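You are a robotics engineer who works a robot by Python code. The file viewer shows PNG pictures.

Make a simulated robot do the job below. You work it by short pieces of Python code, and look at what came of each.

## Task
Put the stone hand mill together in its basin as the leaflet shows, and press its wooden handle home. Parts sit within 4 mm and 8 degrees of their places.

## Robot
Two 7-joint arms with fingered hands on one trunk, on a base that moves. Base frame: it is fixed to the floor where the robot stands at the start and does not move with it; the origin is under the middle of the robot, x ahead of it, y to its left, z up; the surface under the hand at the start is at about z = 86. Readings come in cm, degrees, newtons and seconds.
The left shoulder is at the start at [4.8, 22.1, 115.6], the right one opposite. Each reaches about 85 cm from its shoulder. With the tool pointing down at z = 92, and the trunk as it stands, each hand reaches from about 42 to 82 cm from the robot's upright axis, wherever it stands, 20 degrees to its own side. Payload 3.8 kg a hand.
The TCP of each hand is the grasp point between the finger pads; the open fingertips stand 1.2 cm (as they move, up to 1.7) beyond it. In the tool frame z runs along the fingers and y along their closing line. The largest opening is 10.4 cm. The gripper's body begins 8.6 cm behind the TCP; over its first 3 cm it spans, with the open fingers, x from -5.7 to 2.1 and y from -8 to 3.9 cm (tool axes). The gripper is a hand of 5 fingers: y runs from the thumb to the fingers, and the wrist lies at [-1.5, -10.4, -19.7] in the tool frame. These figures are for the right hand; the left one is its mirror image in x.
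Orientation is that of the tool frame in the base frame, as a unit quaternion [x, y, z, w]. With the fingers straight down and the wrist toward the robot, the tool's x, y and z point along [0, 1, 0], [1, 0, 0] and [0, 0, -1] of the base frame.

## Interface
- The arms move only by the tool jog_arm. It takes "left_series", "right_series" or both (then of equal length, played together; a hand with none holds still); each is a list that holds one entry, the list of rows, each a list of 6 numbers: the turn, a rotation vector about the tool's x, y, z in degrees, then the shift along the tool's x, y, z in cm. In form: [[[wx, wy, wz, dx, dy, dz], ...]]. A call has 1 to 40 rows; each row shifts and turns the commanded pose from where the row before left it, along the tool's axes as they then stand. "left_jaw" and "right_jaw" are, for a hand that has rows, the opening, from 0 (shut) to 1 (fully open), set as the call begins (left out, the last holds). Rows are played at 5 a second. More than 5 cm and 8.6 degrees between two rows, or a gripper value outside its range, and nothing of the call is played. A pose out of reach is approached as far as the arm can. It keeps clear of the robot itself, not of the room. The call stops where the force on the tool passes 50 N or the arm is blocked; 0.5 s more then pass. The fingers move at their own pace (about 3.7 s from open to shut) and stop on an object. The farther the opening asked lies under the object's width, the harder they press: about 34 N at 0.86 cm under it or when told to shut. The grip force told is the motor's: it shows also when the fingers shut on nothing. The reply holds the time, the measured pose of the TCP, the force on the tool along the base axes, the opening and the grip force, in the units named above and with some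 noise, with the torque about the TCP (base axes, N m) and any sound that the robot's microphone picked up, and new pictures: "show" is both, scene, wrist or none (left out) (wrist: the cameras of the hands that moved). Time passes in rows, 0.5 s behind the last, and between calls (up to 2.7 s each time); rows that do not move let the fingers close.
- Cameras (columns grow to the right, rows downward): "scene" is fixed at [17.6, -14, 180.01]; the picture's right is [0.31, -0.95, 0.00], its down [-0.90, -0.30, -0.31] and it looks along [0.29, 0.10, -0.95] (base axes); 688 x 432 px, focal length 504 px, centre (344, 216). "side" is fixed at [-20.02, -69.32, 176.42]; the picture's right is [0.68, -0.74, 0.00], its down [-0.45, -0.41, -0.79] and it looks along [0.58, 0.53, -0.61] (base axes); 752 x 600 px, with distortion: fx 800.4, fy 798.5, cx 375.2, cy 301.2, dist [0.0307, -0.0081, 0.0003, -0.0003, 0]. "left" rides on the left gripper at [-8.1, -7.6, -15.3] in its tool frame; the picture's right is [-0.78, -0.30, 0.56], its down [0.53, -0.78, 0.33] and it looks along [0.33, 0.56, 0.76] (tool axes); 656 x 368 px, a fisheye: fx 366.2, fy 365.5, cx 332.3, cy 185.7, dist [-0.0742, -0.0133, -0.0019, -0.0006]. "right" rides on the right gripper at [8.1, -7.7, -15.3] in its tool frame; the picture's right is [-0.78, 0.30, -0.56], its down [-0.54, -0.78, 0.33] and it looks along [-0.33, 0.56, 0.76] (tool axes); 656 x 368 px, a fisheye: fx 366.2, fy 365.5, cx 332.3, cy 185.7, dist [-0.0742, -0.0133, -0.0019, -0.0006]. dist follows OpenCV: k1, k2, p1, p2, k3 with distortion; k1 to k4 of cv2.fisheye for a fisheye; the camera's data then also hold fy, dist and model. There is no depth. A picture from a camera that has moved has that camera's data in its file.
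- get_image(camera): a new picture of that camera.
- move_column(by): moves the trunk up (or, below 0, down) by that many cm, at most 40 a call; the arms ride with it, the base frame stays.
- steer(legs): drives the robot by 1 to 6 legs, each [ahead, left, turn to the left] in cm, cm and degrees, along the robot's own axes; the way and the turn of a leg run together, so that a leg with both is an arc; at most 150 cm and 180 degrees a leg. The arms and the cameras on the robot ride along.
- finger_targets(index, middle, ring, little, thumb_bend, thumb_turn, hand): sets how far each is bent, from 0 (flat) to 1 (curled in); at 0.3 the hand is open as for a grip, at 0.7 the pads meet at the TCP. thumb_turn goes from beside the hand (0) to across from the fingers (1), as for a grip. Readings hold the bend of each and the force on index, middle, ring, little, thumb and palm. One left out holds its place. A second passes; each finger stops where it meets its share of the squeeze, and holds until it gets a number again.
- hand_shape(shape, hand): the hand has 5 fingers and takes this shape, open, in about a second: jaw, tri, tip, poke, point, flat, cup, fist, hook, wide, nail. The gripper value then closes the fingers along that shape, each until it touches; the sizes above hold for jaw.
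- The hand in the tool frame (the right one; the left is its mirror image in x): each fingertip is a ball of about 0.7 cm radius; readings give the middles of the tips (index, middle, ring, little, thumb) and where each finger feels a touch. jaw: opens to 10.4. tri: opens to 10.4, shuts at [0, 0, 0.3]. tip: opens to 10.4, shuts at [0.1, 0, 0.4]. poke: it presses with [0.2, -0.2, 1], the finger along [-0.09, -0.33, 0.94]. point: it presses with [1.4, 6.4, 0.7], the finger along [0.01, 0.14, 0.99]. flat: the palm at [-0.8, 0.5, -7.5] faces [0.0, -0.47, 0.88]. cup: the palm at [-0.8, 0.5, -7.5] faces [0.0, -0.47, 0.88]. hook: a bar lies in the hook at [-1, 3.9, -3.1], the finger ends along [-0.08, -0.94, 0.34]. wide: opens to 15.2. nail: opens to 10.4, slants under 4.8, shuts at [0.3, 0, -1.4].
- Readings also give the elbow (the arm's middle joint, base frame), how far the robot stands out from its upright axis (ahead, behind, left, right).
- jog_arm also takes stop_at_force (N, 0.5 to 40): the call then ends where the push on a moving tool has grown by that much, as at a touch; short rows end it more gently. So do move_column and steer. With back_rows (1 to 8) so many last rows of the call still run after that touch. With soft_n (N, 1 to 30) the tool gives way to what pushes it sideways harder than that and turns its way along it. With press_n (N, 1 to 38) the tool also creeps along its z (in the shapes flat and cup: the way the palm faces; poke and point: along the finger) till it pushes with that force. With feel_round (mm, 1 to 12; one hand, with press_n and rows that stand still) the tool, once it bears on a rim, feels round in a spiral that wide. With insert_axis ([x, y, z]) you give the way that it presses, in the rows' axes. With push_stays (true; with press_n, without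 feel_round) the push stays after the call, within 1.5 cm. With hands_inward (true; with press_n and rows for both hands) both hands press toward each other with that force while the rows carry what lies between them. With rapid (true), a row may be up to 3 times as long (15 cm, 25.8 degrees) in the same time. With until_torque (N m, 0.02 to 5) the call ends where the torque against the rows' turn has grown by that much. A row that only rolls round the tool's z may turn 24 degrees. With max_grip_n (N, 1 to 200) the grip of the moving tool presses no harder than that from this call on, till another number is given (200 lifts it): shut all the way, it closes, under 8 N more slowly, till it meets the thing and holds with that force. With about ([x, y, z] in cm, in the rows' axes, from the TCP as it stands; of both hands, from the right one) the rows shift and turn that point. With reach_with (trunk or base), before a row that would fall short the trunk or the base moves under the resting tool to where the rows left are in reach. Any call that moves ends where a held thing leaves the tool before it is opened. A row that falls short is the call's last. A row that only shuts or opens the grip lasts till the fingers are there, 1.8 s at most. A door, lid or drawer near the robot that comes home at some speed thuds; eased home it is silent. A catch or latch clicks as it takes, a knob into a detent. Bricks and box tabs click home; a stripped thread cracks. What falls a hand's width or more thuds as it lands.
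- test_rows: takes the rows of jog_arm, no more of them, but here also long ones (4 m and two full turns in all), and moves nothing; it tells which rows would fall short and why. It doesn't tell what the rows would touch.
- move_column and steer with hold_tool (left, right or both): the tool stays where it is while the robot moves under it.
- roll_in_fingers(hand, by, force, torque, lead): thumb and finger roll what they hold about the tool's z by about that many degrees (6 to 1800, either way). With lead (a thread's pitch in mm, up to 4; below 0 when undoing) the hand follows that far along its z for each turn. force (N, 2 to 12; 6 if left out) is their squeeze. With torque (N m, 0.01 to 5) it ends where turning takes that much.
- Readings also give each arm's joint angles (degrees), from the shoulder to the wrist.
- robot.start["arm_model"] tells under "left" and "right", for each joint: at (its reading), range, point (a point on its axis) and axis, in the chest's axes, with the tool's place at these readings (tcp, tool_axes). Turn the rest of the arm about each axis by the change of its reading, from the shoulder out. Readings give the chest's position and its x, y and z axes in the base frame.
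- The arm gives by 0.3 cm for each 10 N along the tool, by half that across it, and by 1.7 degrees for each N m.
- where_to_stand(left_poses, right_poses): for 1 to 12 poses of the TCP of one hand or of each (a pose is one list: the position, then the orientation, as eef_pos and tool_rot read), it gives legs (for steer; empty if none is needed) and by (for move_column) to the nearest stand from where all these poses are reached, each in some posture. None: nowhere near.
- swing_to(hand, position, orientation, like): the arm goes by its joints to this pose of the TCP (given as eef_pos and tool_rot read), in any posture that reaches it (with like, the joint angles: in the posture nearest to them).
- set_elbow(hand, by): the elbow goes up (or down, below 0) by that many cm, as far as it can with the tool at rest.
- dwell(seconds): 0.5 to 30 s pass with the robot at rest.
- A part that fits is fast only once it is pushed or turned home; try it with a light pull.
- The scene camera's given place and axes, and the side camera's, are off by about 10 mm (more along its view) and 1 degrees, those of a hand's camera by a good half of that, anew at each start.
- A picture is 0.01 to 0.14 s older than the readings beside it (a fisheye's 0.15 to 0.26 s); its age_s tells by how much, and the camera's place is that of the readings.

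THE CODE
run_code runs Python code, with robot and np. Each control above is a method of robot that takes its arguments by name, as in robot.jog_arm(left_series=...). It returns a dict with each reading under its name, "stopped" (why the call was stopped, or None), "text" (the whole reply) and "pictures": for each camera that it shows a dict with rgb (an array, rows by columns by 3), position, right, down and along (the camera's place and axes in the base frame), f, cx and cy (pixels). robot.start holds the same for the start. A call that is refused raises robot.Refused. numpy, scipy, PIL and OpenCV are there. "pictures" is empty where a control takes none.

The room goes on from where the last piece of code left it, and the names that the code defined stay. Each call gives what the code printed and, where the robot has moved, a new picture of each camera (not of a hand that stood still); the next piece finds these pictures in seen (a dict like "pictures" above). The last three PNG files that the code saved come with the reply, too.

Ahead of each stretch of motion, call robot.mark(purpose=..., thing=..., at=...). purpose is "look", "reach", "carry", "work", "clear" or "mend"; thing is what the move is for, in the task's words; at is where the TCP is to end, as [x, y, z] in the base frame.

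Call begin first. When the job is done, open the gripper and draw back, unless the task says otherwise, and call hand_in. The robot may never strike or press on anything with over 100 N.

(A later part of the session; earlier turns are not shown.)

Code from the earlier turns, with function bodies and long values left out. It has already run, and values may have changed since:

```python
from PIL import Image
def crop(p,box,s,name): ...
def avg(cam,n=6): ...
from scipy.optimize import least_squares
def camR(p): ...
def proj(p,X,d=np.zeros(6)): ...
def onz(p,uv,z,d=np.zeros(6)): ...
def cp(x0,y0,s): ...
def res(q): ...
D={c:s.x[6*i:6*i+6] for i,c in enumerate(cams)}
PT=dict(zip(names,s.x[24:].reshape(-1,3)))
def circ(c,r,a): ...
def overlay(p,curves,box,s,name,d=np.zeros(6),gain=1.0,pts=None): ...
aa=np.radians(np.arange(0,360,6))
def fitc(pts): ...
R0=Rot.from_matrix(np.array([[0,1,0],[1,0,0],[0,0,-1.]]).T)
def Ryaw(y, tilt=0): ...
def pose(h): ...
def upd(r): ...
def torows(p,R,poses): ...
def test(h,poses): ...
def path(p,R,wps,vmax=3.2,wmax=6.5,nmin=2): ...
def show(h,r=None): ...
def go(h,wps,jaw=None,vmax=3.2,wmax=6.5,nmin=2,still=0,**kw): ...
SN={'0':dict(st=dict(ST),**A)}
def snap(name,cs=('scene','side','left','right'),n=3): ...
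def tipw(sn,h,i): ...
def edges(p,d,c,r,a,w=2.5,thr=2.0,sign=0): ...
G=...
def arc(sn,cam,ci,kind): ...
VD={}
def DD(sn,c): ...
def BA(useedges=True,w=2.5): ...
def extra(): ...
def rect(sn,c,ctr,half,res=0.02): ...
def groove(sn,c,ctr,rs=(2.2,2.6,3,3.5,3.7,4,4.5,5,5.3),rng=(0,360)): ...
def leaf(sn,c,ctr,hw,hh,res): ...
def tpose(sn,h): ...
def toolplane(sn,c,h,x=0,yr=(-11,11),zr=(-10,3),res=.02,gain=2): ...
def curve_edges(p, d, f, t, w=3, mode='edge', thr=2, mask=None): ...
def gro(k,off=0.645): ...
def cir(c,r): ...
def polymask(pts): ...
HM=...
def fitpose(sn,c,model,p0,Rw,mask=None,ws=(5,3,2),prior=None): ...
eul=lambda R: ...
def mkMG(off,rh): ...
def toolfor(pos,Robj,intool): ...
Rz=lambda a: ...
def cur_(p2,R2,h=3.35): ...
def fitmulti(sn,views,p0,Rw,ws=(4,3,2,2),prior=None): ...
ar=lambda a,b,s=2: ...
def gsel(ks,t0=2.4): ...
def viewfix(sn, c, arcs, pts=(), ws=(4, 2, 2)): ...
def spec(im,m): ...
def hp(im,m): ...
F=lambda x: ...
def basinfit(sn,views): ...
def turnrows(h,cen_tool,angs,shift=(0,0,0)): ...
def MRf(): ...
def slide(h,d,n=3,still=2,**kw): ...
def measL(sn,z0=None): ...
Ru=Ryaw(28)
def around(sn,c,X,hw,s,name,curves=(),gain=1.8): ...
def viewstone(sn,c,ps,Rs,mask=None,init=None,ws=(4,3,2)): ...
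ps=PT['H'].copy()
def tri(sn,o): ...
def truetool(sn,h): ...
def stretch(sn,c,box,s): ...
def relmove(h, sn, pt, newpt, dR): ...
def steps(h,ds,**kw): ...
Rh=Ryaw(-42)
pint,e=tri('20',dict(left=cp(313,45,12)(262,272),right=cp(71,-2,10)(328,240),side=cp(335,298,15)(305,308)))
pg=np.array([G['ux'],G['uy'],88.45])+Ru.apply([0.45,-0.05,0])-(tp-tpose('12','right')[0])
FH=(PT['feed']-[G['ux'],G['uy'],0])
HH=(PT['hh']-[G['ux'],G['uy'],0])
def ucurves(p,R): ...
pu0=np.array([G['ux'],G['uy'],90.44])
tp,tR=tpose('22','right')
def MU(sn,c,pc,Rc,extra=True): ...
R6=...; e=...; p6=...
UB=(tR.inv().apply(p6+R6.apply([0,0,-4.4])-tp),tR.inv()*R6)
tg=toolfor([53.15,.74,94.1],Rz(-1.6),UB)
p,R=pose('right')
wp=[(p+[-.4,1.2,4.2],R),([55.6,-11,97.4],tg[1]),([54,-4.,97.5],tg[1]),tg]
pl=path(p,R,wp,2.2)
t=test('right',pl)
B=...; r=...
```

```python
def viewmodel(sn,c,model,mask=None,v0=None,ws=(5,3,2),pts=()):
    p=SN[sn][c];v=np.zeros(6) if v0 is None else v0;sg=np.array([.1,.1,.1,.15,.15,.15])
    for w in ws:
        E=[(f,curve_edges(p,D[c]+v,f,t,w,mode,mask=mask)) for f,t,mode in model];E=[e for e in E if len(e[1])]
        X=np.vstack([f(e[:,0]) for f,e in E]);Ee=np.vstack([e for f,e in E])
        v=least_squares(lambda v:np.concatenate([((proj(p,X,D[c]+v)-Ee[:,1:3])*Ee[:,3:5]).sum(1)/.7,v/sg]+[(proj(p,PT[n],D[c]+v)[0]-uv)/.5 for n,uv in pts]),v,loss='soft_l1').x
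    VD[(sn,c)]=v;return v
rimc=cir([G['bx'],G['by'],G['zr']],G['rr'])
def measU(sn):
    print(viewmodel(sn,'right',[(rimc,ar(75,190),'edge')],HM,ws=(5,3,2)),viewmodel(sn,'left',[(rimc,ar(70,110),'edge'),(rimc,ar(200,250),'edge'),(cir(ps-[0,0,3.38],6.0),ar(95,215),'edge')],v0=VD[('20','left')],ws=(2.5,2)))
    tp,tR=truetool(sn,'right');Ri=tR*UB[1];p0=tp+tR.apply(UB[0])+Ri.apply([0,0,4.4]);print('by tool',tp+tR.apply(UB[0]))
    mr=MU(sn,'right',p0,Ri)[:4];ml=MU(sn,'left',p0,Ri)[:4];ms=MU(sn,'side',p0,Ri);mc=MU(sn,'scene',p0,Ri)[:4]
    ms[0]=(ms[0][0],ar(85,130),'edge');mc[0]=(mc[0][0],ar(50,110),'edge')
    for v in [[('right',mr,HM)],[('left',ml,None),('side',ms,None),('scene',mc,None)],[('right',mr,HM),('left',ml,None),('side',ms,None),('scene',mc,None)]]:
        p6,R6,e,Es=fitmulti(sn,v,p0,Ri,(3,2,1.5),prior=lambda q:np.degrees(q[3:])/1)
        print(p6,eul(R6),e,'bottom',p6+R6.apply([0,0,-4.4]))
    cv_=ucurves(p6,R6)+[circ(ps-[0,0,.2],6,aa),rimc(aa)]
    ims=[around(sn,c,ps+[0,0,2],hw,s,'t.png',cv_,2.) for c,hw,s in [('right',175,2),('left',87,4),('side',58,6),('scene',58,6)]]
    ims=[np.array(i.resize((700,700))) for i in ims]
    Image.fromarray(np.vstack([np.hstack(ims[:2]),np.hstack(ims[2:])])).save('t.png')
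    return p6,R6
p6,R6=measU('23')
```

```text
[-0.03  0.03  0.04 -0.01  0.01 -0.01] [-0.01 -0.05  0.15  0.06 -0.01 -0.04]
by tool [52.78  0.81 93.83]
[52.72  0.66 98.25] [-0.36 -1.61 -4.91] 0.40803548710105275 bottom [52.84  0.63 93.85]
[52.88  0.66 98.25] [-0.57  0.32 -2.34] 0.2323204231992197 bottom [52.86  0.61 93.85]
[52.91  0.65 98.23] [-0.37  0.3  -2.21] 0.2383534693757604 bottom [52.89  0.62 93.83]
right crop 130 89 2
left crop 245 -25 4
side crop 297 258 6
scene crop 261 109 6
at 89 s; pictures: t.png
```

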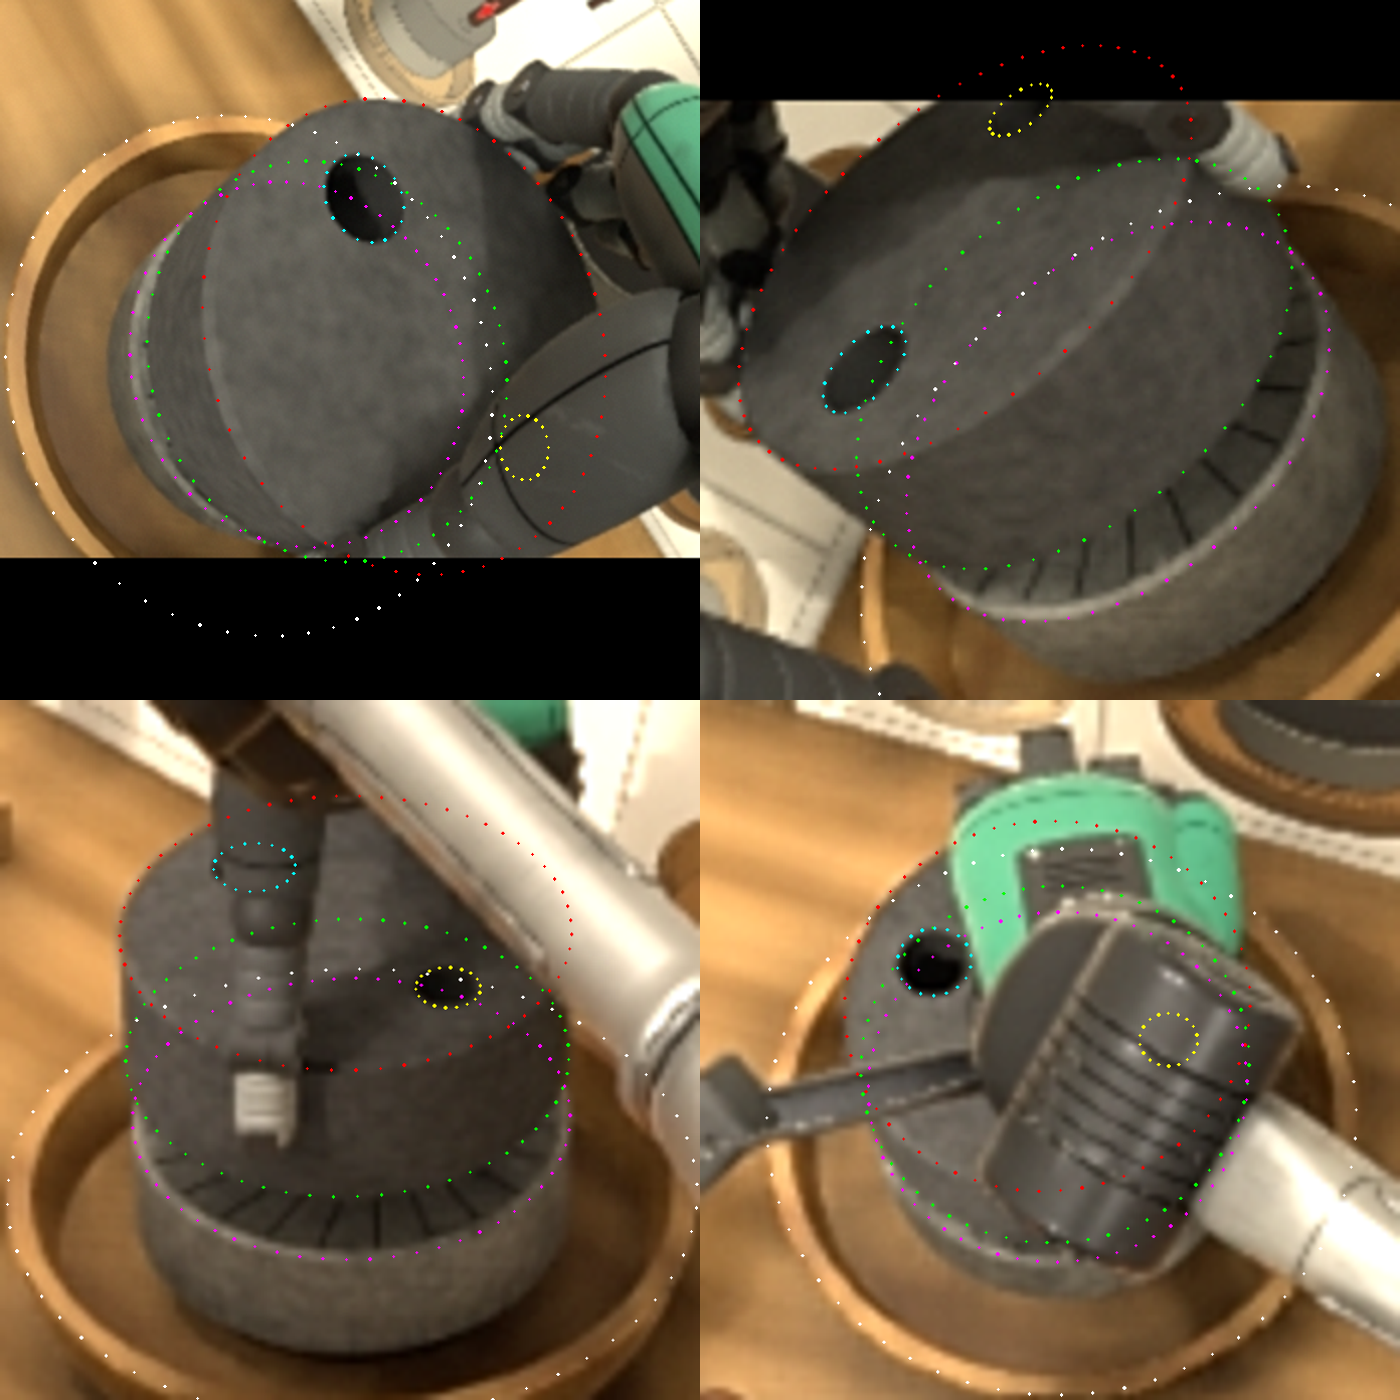

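```python
r=steps('right',[[.13,.06,-.1],[.13,.06,-.1]])
B=snap('24',n=4);p6,R6=measU('24')
```

```text
right t 89.9 pos [52.87  0.95 96.87] rot [ 0.25 -1.06 26.24] F [-0.2, 0.2, -13.2] T [-0.03, 0.0, 0.02] w 11.37 g 34.7 ff [27.1, 12.9, 8.7, 0.1, 47.5, 0.0] stopped None
[-0.    0.04 -0.01 -0.03  0.01 -0.  ] [-0.06 -0.07  0.19  0.07 -0.03 -0.07]
by tool [53.03  0.89 93.87]
[53.22  0.82 98.06] [ 0.08  0.52 -1.6 ] 0.15095853633924466 bottom [53.18  0.83 93.66]
[53.15  0.82 98.17] [-0.39  0.33 -1.98] 0.23896834760675872 bottom [53.12  0.79 93.77]
[53.19  0.82 98.14] [-0.25  0.51 -1.61] 0.2560525868007878 bottom [53.15  0.8  93.74]
right crop 130 94 2
left crop 246 -25 4
side crop 297 258 6
scene crop 261 109 6
at 90 s; pictures: scene, side, t.png
```

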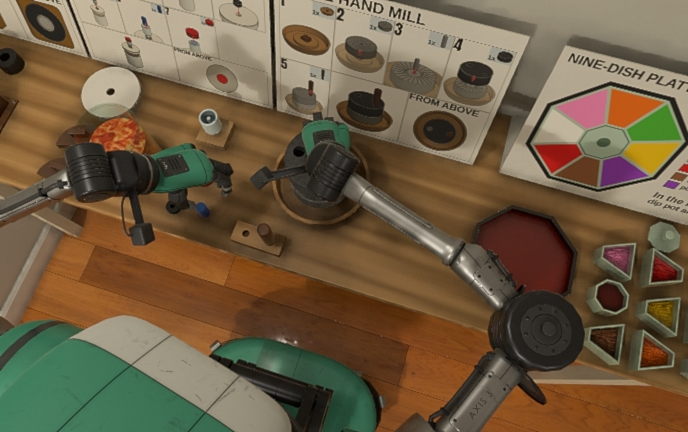

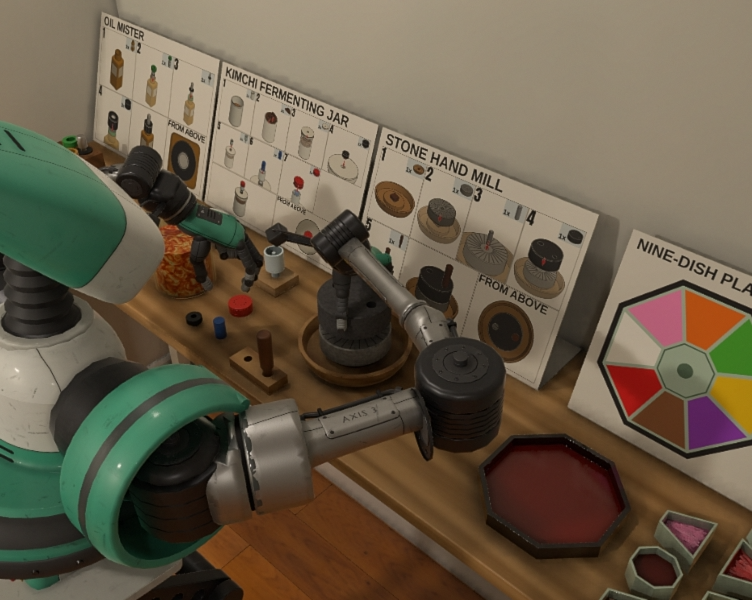

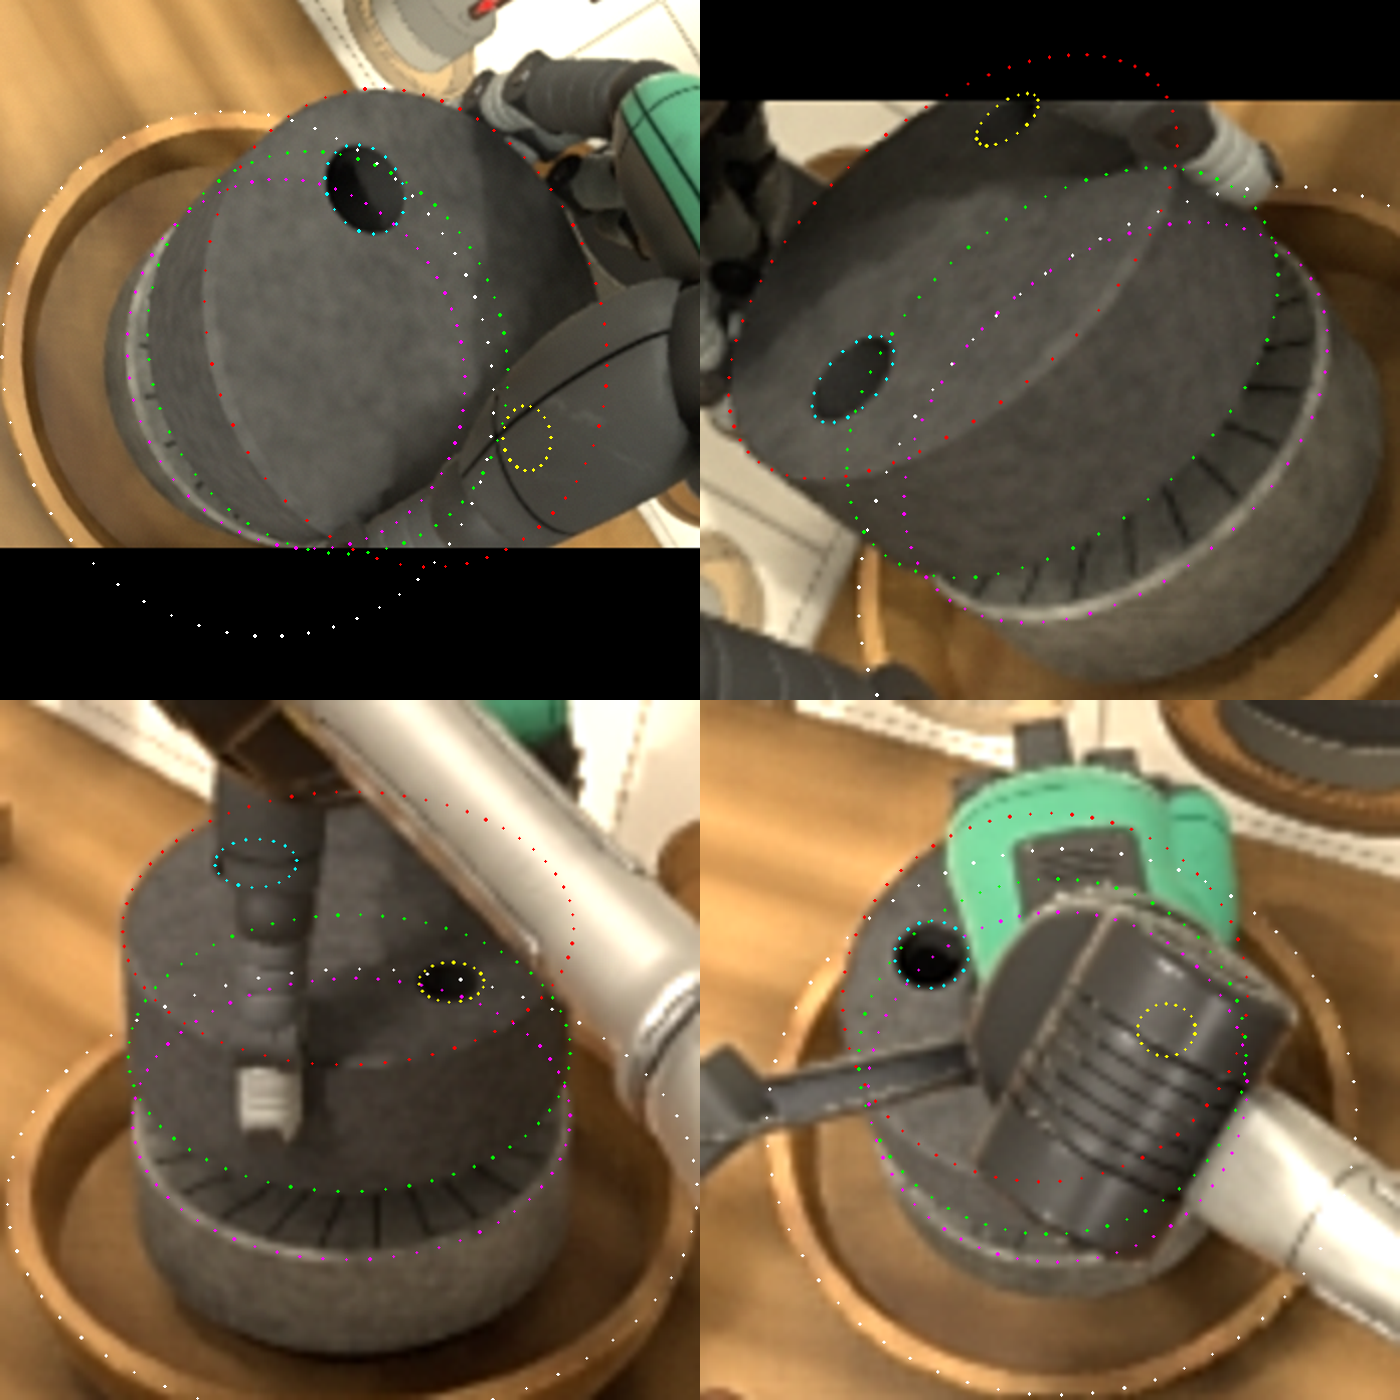

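```python
p,R=pose('right')
robot.mark(purpose='carry',thing='upper stone',at=[float(p[0]),float(p[1]-.05),float(p[2]-2.1)])
r=steps('right',[[0,-.05,-.2]]+[[0,0,-.25]]*10,stop_at_force=7)
print(p-pose('right')[0])
B=snap('25',n=4);p6,R6=measU('25')
```

```text
right t 92.5 pos [53.02  0.84 95.05] rot [ 0.15 -1.12 26.4 ] F [0.2, 0.4, -10.7] T [-0.04, -0.02, 0.03] w 11.36 g 34.1 ff [26.8, 12.9, 8.4, 0.0, 46.9, 0.1] stopped stopped in row 11 (right hand): the force on the tool changed by as much as was asked; the commanded pose now lies on the row's line, as far along as the tool got
[-0.15  0.11  1.82]
[-0.02 -0.02  0.07  0.02  0.01 -0.01] [-0.06 -0.06  0.12  0.05 -0.05 -0.04]
by tool [53.26  0.84 92.01]
[53.22  0.79 96.23] [-0.13  0.22 -1.49] 0.16646477470924317 bottom [53.21  0.78 91.83]
[53.21  0.79 96.24] [-0.4  -0.52 -2.44] 0.24930665124195026 bottom [53.25  0.75 91.84]
[53.22  0.79 96.25] [-0.29  0.16 -1.67] 0.2695582601369396 bottom [53.21  0.77 91.85]
right crop 148 89 2
left crop 246 -25 4
side crop 297 258 6
scene crop 261 109 6
at 92 s; pictures: scene, right, side, t.png
```

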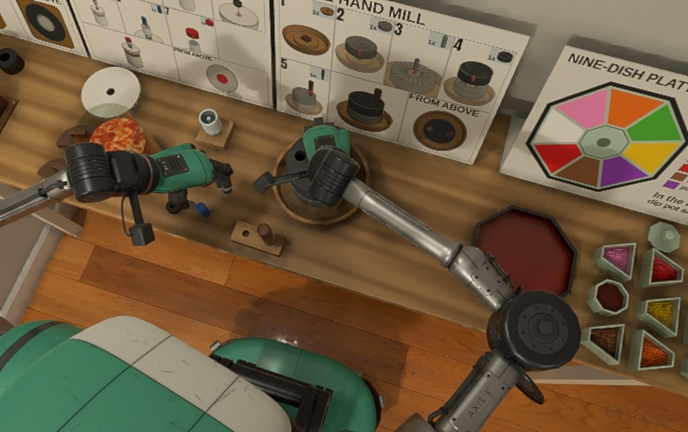

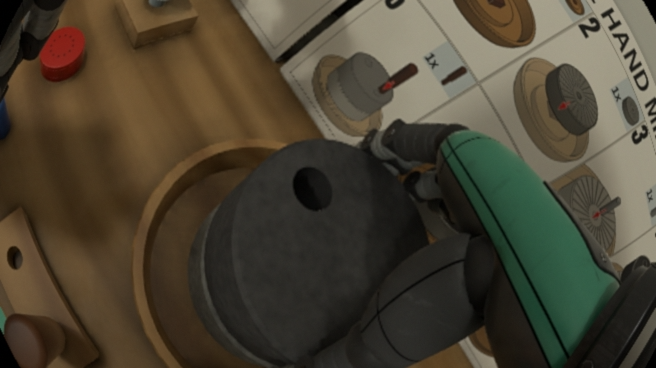

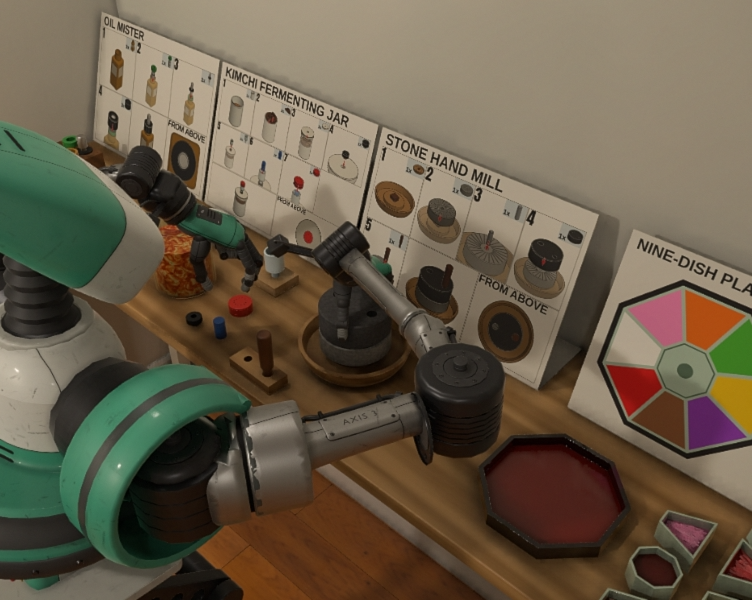

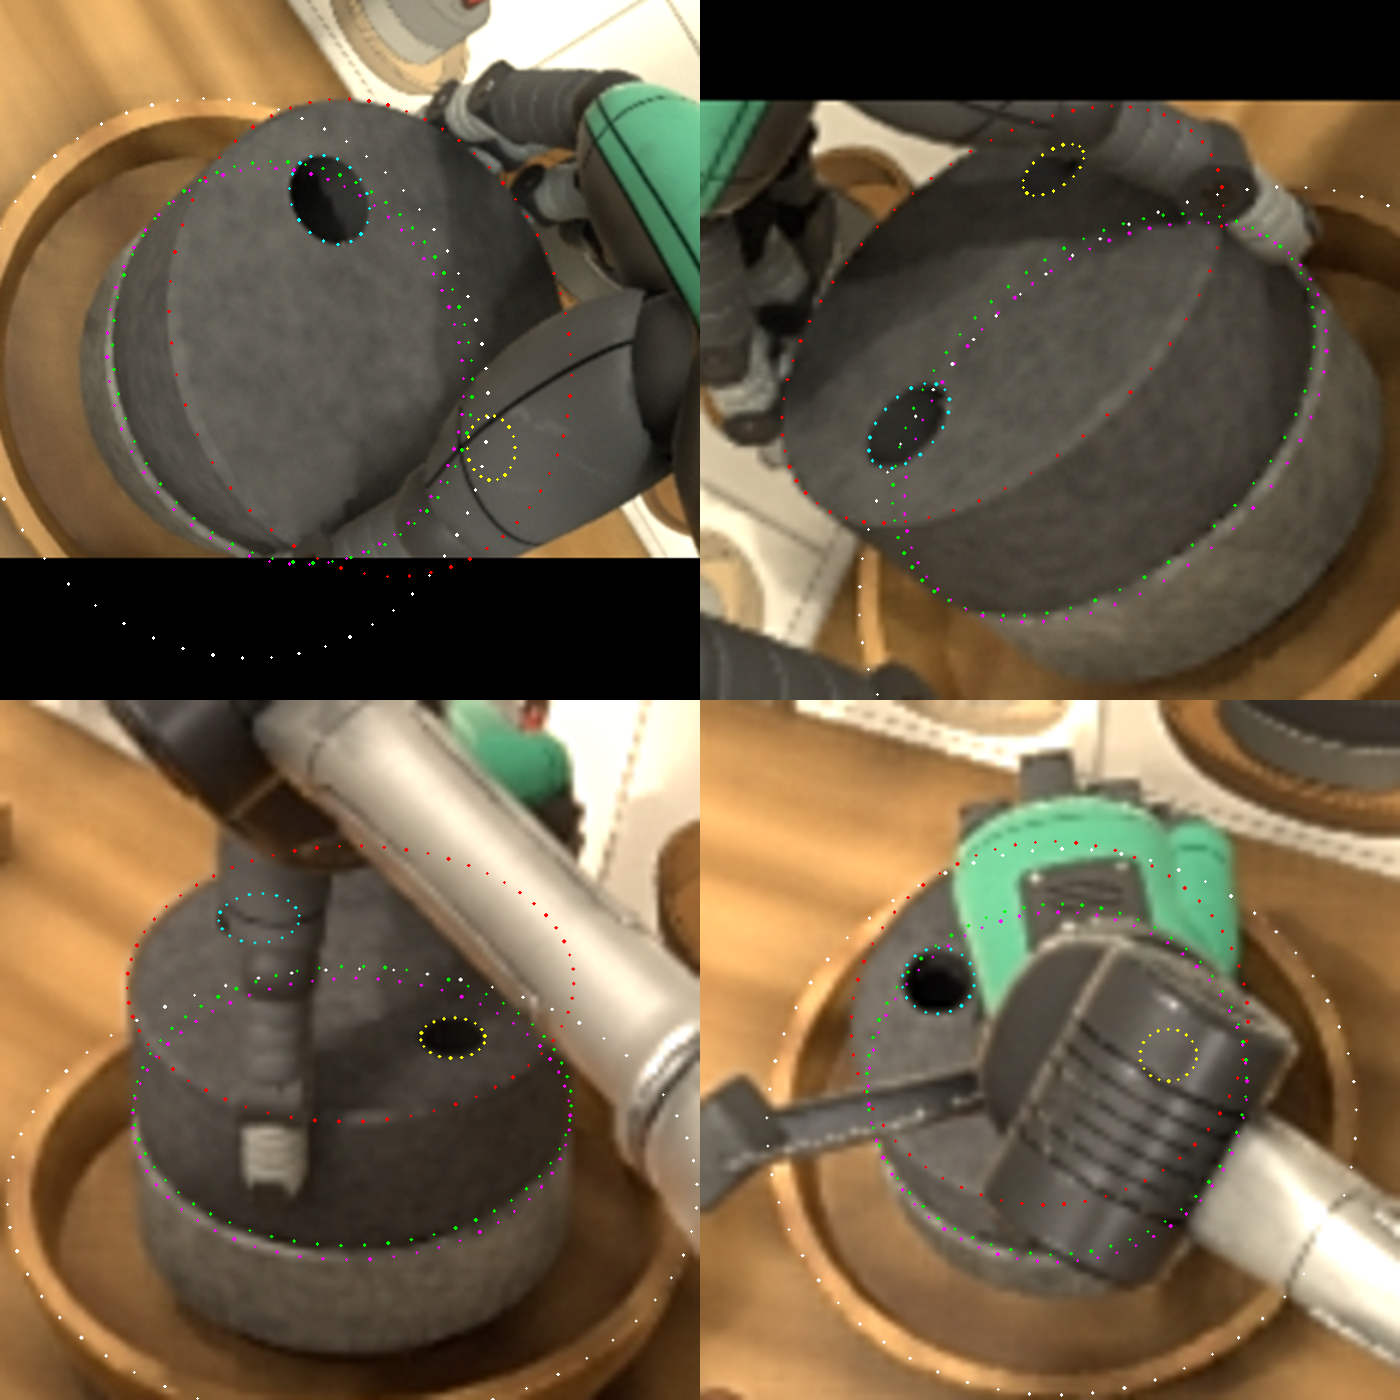

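```python
r=steps('right',[[-.05,-.02,-.17],[-.03,0,-.17]])
robot.mark(purpose='clear',thing='upper stone',at=[56.,-22.,106.])
r=upd(robot.jog_arm(right_series=[[[0.]*6]],right_jaw=0.89));show('right')
if r['right_width']>13:
    p,R=pose('right');pl=path(p,R,[(p+[0,0,2.5],R),(p+[.5,-4,6],Ryaw(30)),([56,-22,106.],Ryaw(45))])
    rr_=torows(p,R,pl)
    q,Q=pose('left');ph=np.r_[PT['htop'][:2],98.2]-Rh.apply([.12,.15,0])
    ll_=torows(q,Q,path(q,Q,[([38.6,8.5,99.6],Rh),(ph,Rh)],2.2))
    n=max(len(rr_),7+len(ll_));Z=[0.]*6
    r=upd(robot.jog_arm(right_series=[rr_+[Z]*(n-len(rr_))],left_series=[[Z]*(n-len(ll_))+ll_]));show('right');show('left')
B=snap('26',n=4)
```

```text
right t 92.9 pos [52.98  0.87 95.03] rot [-0.   -1.08 26.24] F [1.7, -0.6, -5.6] T [-0.08, 0.08, 0.01] w 11.37 g 34.2 ff [27.1, 13.2, 8.6, 0.1, 47.1, 0.1] stopped None
right t 95.9 pos [53.03  0.83 94.89] rot [-0.   -1.08 26.24] F [-0.3, -0.1, 0.5] T [0.0, 0.04, 0.01] w 13.57 g 0.1 ff [0.0, 0.1, 0.0, 0.0, 0.0, 0.0] stopped None
right t 98.4 pos [ 55.04 -15.02 104.72] rot [ 0.3  -0.11 39.84] F [0.1, 0.3, 0.0] T [0.0, -0.01, -0.01] w 13.57 g 0.0 ff [0.0, 0.0, 0.0, 0.1, 0.0, 0.1] stopped None
left t 98.4 pos [39.31 12.76 99.82] rot [  0.26   0.01 -41.95] F [-1.2, 0.4, 0.6] T [0.02, -0.04, -0.01] w 4.43 g 0.1 ff [0.1, 0.0, 0.0, 0.1, 0.1, 0.0] stopped None
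at 98 s; pictures: scene, right, left, side
```

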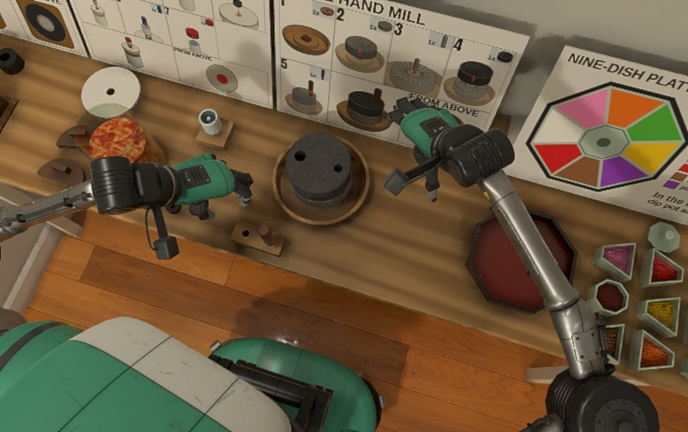

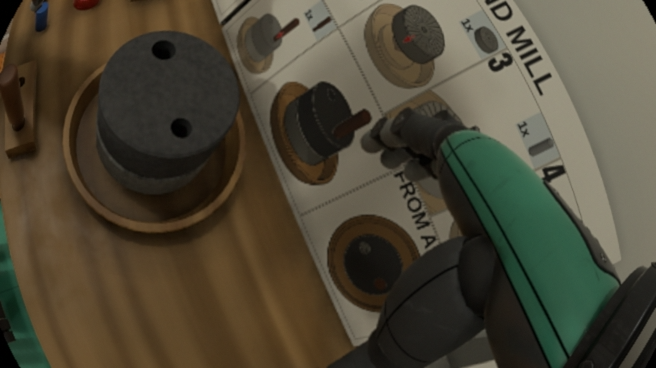

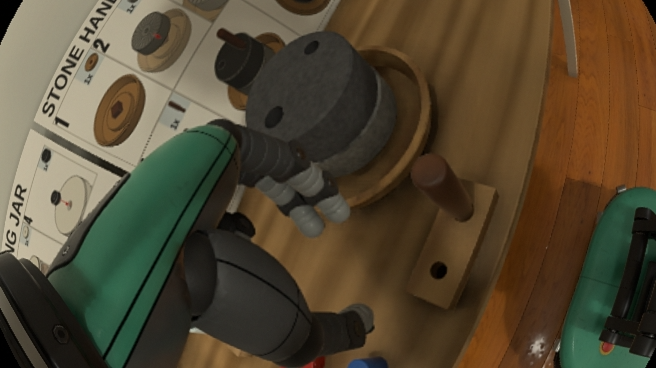

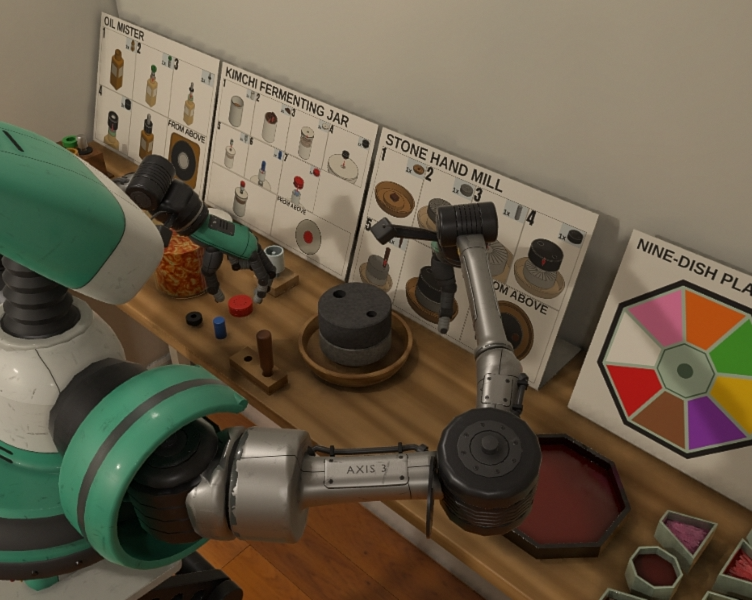

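```python
print(r['text'])
print(test('right',[([56,-22,106.],Ryaw(36))])[:300])
print(test('left',[([38.6,8.5,99.6],Rh),(ph,Rh),(ph-[0,0,5.2],Rh),(ph+[0,0,2],Rh),([45,2,104.5],Rh),([53,-3,104],Rh),([53,-3,99.5],Rh)])[:400])
```

```text
clock: 98.4
left_eef_pos: [39.31, 12.76, 99.82]
left_tool_rot: [0.913, 0.407, 0.002, -0.001]
left_ft_force: [-1.2, 0.4, 0.6]
left_wrist_torque: [0.02, -0.04, -0.01]
left_width: 4.43
left_grip_force: 0.1
left_shape: tri
left_bend: [0.53, 0.53, 0.95, 0.97, 0.53, 1.0]
left_finger forces: [0.1, 0.0, 0.0, 0.1, 0.1, 0.0]
left_fingertips: [[-0.83, 2.88, 0.44], [0.91, 2.85, 0.34], [2.44, -0.74, -5.64], [3.71, -0.73, -6.24], [-0.07, -3.02, 0.3]]
left_joint angles: [52.7, 61.2, -34.2, 137.8, 72.3, -80.2, 21.9]
left_elbow: [17.34, 46.85, 106.04]
right_eef_pos: [55.04, -15.02, 104.72]
right_tool_rot: [0.424, 0.906, 0.002, -0.002]
right_ft_force: [0.1, 0.3, 0.0]
right_wrist_torque: [0.0, -0.01, -0.01]
right_width: 13.57
right_grip_force: 0.0
right_shape: wide
right_bend: [0.21, 0.21, 0.19, 0.13, 0.0, 1.0]
right_finger forces: [0.0, 0.0, 0.0, 0.1, 0.0, 0.1]
right_fingertips: [[0.59, 7.39, -0.72], [-1.07, 7.55, -0.69], [-2.74, 7.48, -0.97], [-4.28, 6.89, -2.8], [-0.1, -7.57, -0.76]]
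right_joint angles: [101.8, 54.8, -80.7, 101.0, -89.6, 65.1, -172.3]
right_elbow: [23.99, -44.37, 117.48]
right hand out of reach, approached as far as the arm can: row 10 (row 10: joint 7 at its end (1 is at the shoulder); short by 2.4 cm and 2.0 degrees)
left joints allow a turn about the tool's z of: [200.0, -160.0]
right joints allow a turn about the tool's z of: [170.0, 0.0]
trunk travel left (down, up): [-23.3, 22.4]
robot x, y, heading: [0.06, 0.08, -0.2]
stands out: [64.1, 33.2, 54.4, 51.4]
chest position: [0.9, 0.06, 116.0]
chest axes: [[0.9912, 0.0001, -0.1322], [-0.0001, 1.0, -0.0001], [0.1322, 0.0001, 0.9912]]
right hand would fall short: row 1 (row 1: joint 7 at its end (1 is at the shoulder); short by 6.5 cm and 3.0 degrees; another posture of the arm reaches the last pose; with reach_with the robot looks for a place from which the rows are in reach)
right fingertips at the last pose, as now bent (base 
every row is in reach
left fingertips at the last pose, as now bent (base frame): [[54.6, -5.6, 99.1], [55.8, -4.3, 99.1], [54.2, -0.6, 105.1], [54.9, 0.3, 105.7], [50.8, -1.0, 99.2]]
at 98 s; pictures: scene, side
```

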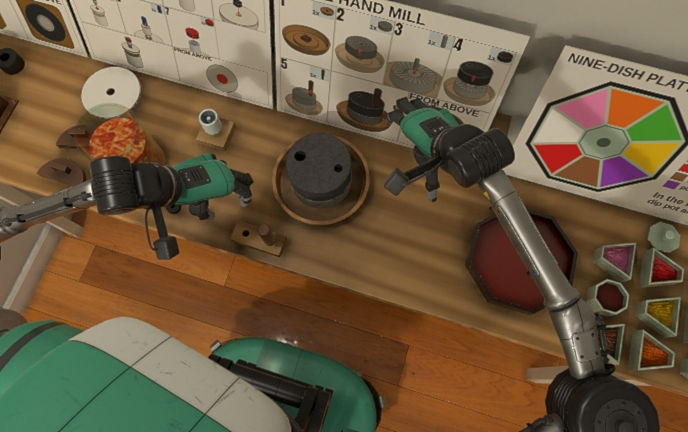

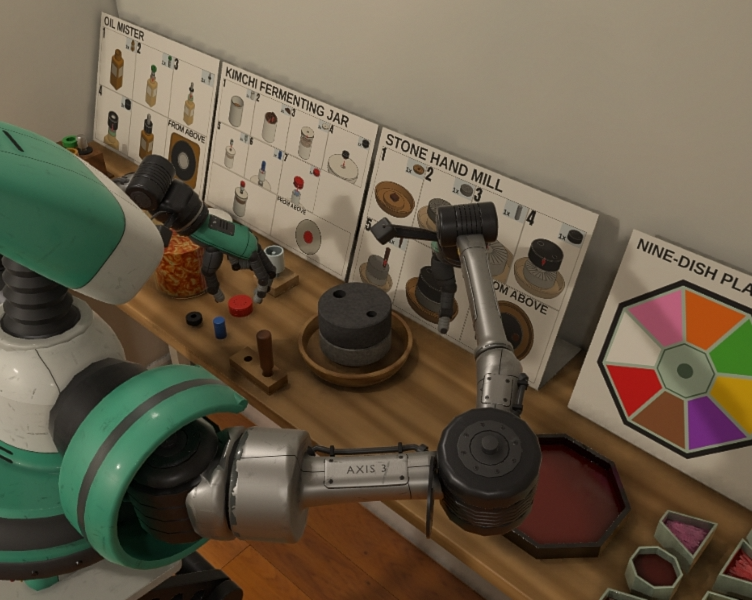

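```python
p,R=pose('right');q,Q=pose('left')
pl_=path(q,Q,[([38.5,8.2,99.5],Rh),(ph,Rh)],1.8)
for y in (30,26,22,18):
    pr_=path(p,R,[([55,-21,106.5],Ryaw(y))],2,3,nmin=len(pl_));t=test('right',pr_);print(y,t[:60])
    if t.startswith('every'):break
pr_=path(p,R,[([55,-21,106.5],Ryaw(y-2))],2,4,nmin=len(pl_))
rr_=torows(p,R,pr_);ll_=torows(q,Q,pl_);n=max(len(rr_),len(ll_))
robot.mark(purpose='reach',thing='wooden handle',at=[float(ph[0]),float(ph[1]),93.2])
r=upd(robot.jog_arm(right_series=[rr_+[Z]*(n-len(rr_))],left_series=[ll_+[Z]*(n-len(ll_))]));show('right');show('left')
B=snap('27',n=4)
def sil(sn,c,a,b,r,side):
    C=np.array(SN[sn][c]['position']);u=(b-a)/np.linalg.norm(b-a);v=C-a;v-=u*(v@u);dist=np.linalg.norm(v);v/=dist;w=np.cross(u,v)
    k=r/dist;o=r*(k*v+side*np.sqrt(1-k*k)*w)
    return lambda t:a+o+t[:,None]*u
def fitcyl(views,a,b,r,ws=(4,3,2),fixr=False):
    q=np.r_[a[:2],b[:2],r];za,zb=a[2],b[2];r0=r
    mk=lambda q,sn,c,s:sil(sn,c,np.r_[q[:2],za],np.r_[q[2:4],zb],q[4],s)
    for w in ws:
        E=[(sn,c,s,curve_edges(SN[sn][c],DD(sn,c),mk(q,sn,c,s),t,w)) for sn,c,t in views for s in (-1,1)];E=[e for e in E if len(e[3])]
        rs=lambda q:np.concatenate([((proj(SN[sn][c],mk(q,sn,c,s)(e[:,0]),DD(sn,c))-e[:,1:3])*e[:,3:5]).sum(1)/.4 for sn,c,s,e in E]+[[(q[4]-r0)/(.002 if fixr else .2)]])
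        q=least_squares(rs,q,loss='cauchy').x
    return np.r_[q[:2],za],np.r_[q[2:4],zb],q[4],np.median(abs(rs(q)))*.4
tt_=np.arange(.2,5.8,.2)
print(fitcyl([('13','left',tt_),('10','right',tt_),('12','side',tt_)],np.array([38.3,6.1,89.6]),PT['htop'],1.15))
overlay(B['left'],[np.array([tipw('27','left',i) for i in range(5)]),np.array([PT[k] for k in ['htop','blk1','blk2','blk3','blk4','l0','l1']])],(260,130,500,368),5,'a.png',DD('27','left'),2.)
```

```text
30 every row is in reach
right fingertips at the last pose, as 
right t 100.0 pos [ 54.85 -21.09 106.62] rot [ 0.02 -0.26 28.41] F [-0.2, 0.7, 0.1] T [0.0, 0.05, -0.01] w 13.57 g 0.0 ff [0.0, 0.0, 0.1, 0.0, 0.0, 0.0] stopped None
left t 100.0 pos [38.08  5.96 98.26] rot [  0.26   0.01 -41.95] F [0.4, 0.4, 0.2] T [0.02, -0.03, 0.0] w 4.43 g 0.1 ff [0.0, 0.0, 0.0, 0.1, 0.0, 0.0] stopped None
(array([38.26,  6.13, 89.6 ]), array([38.3 ,  6.15, 96.12]), np.float64(1.1158910459728355), np.float64(0.29434317216126743))
at 100 s; pictures: scene, right, left, side, a.png
```

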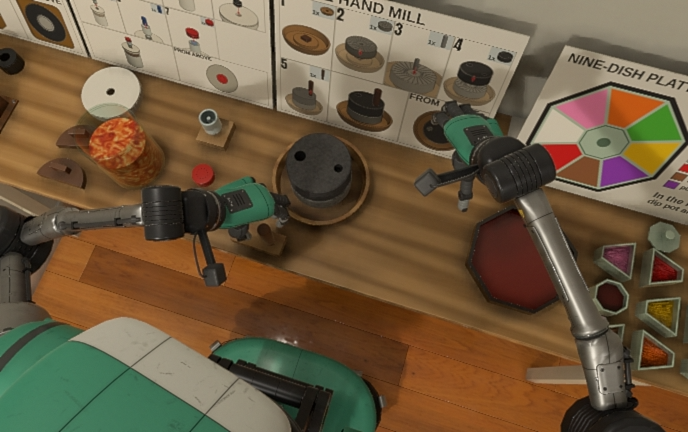

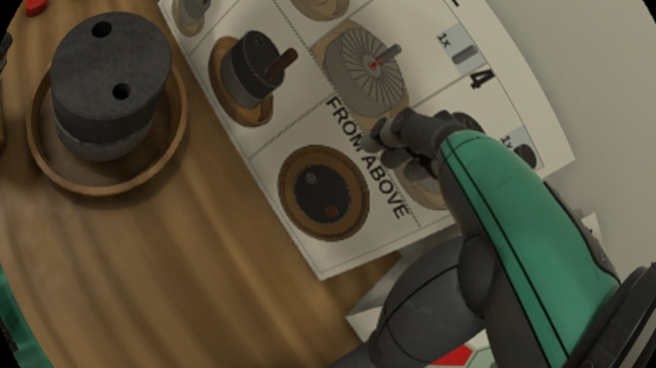

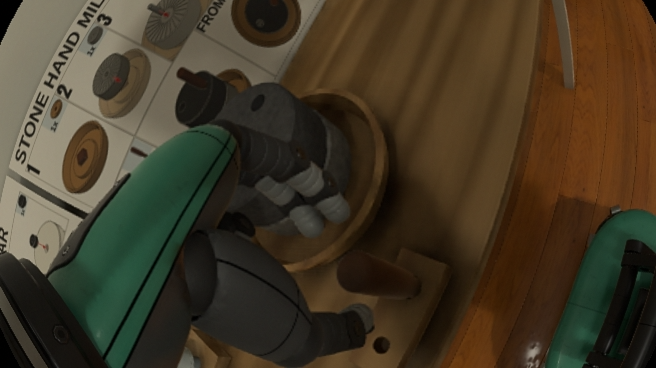

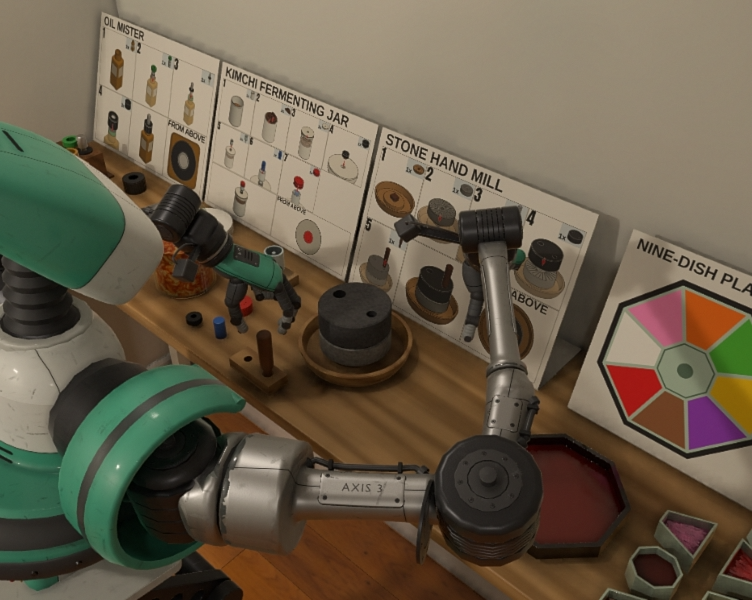

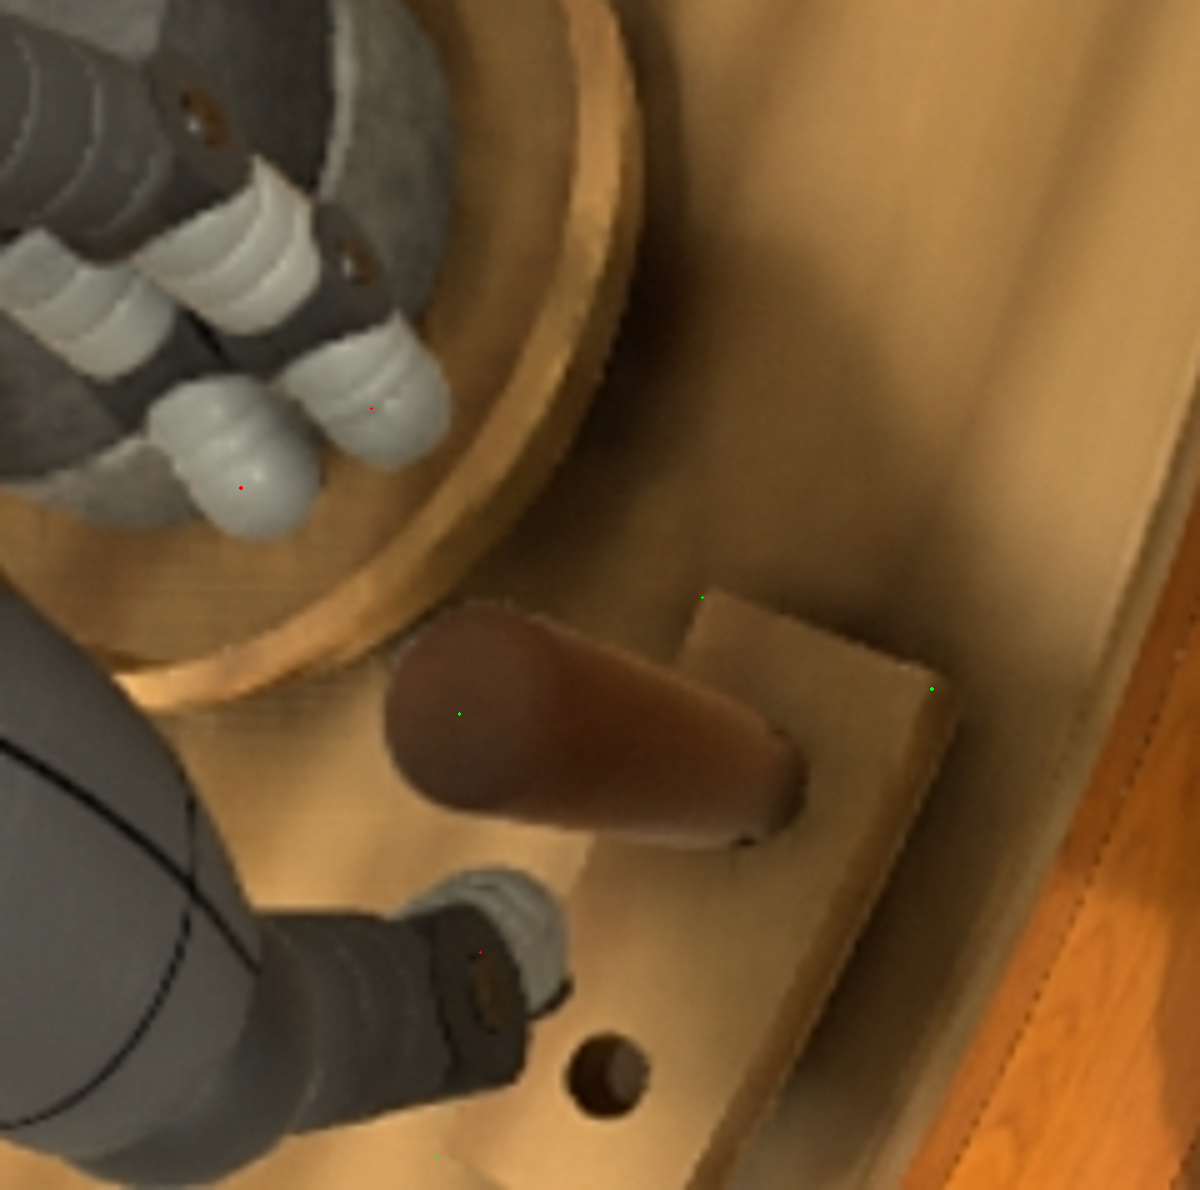

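```python
pg=np.array([38.27,6.12,93.2])-Rh.apply([.12,.12,0])
r=go('left',[(pg,Rh)],vmax=1.2,jaw=0.36);print(pg)
p,R=pose('left');d=pg-p;d[2]=0;print(d)
r=slide('left',d*.7 if np.linalg.norm(d)>.1 else d*0,n=1,still=8,left_jaw=0.0,max_grip_n=28)
print(r['left_fingertips'],r.get('left_touch'))
B=snap('28',('left','side'))
overlay(B['left'],[np.array([tipw('28','left',i) for i in range(5)]),np.array([PT[k] for k in ['htop','blk1','blk2','blk3','blk4','l0','l1']])],(220,130,460,368),5,'a.png',DD('28','left'),2.)
```

```text
left t 101.7 pos [38.06  6.26 93.23] rot [ -0.42   0.19 -41.99] F [0.3, -0.2, -0.3] T [-0.01, -0.03, 0.0] w 3.71 g 0.1 ff [0.1, 0.1, 0.0, 0.0, 0.1, 0.0] stopped None
[38.1   6.11 93.2 ]
[ 0.04 -0.15  0.  ]
left t 103.7 pos [38.01  6.25 93.22] rot [ -0.26  -0.01 -41.95] F [0.8, 0.1, 0.2] T [0.04, -0.04, 0.02] w 1.19 g 19.9 ff [9.0, 12.6, 0.0, 0.0, 19.3, 0.0] stopped None
[[-1.01, 1.29, 0.38], [0.83, 1.39, 0.43], [2.52, -0.65, -6.32], [3.64, -0.69, -6.85], [-0.11, -1.53, 0.28]] [[-0.69, 0.99, 0.44], [0.6, 0.98, 0.5], None, None, [-0.14, -1.02, 0.36]]
at 104 s; pictures: scene, left, side, a.png
```

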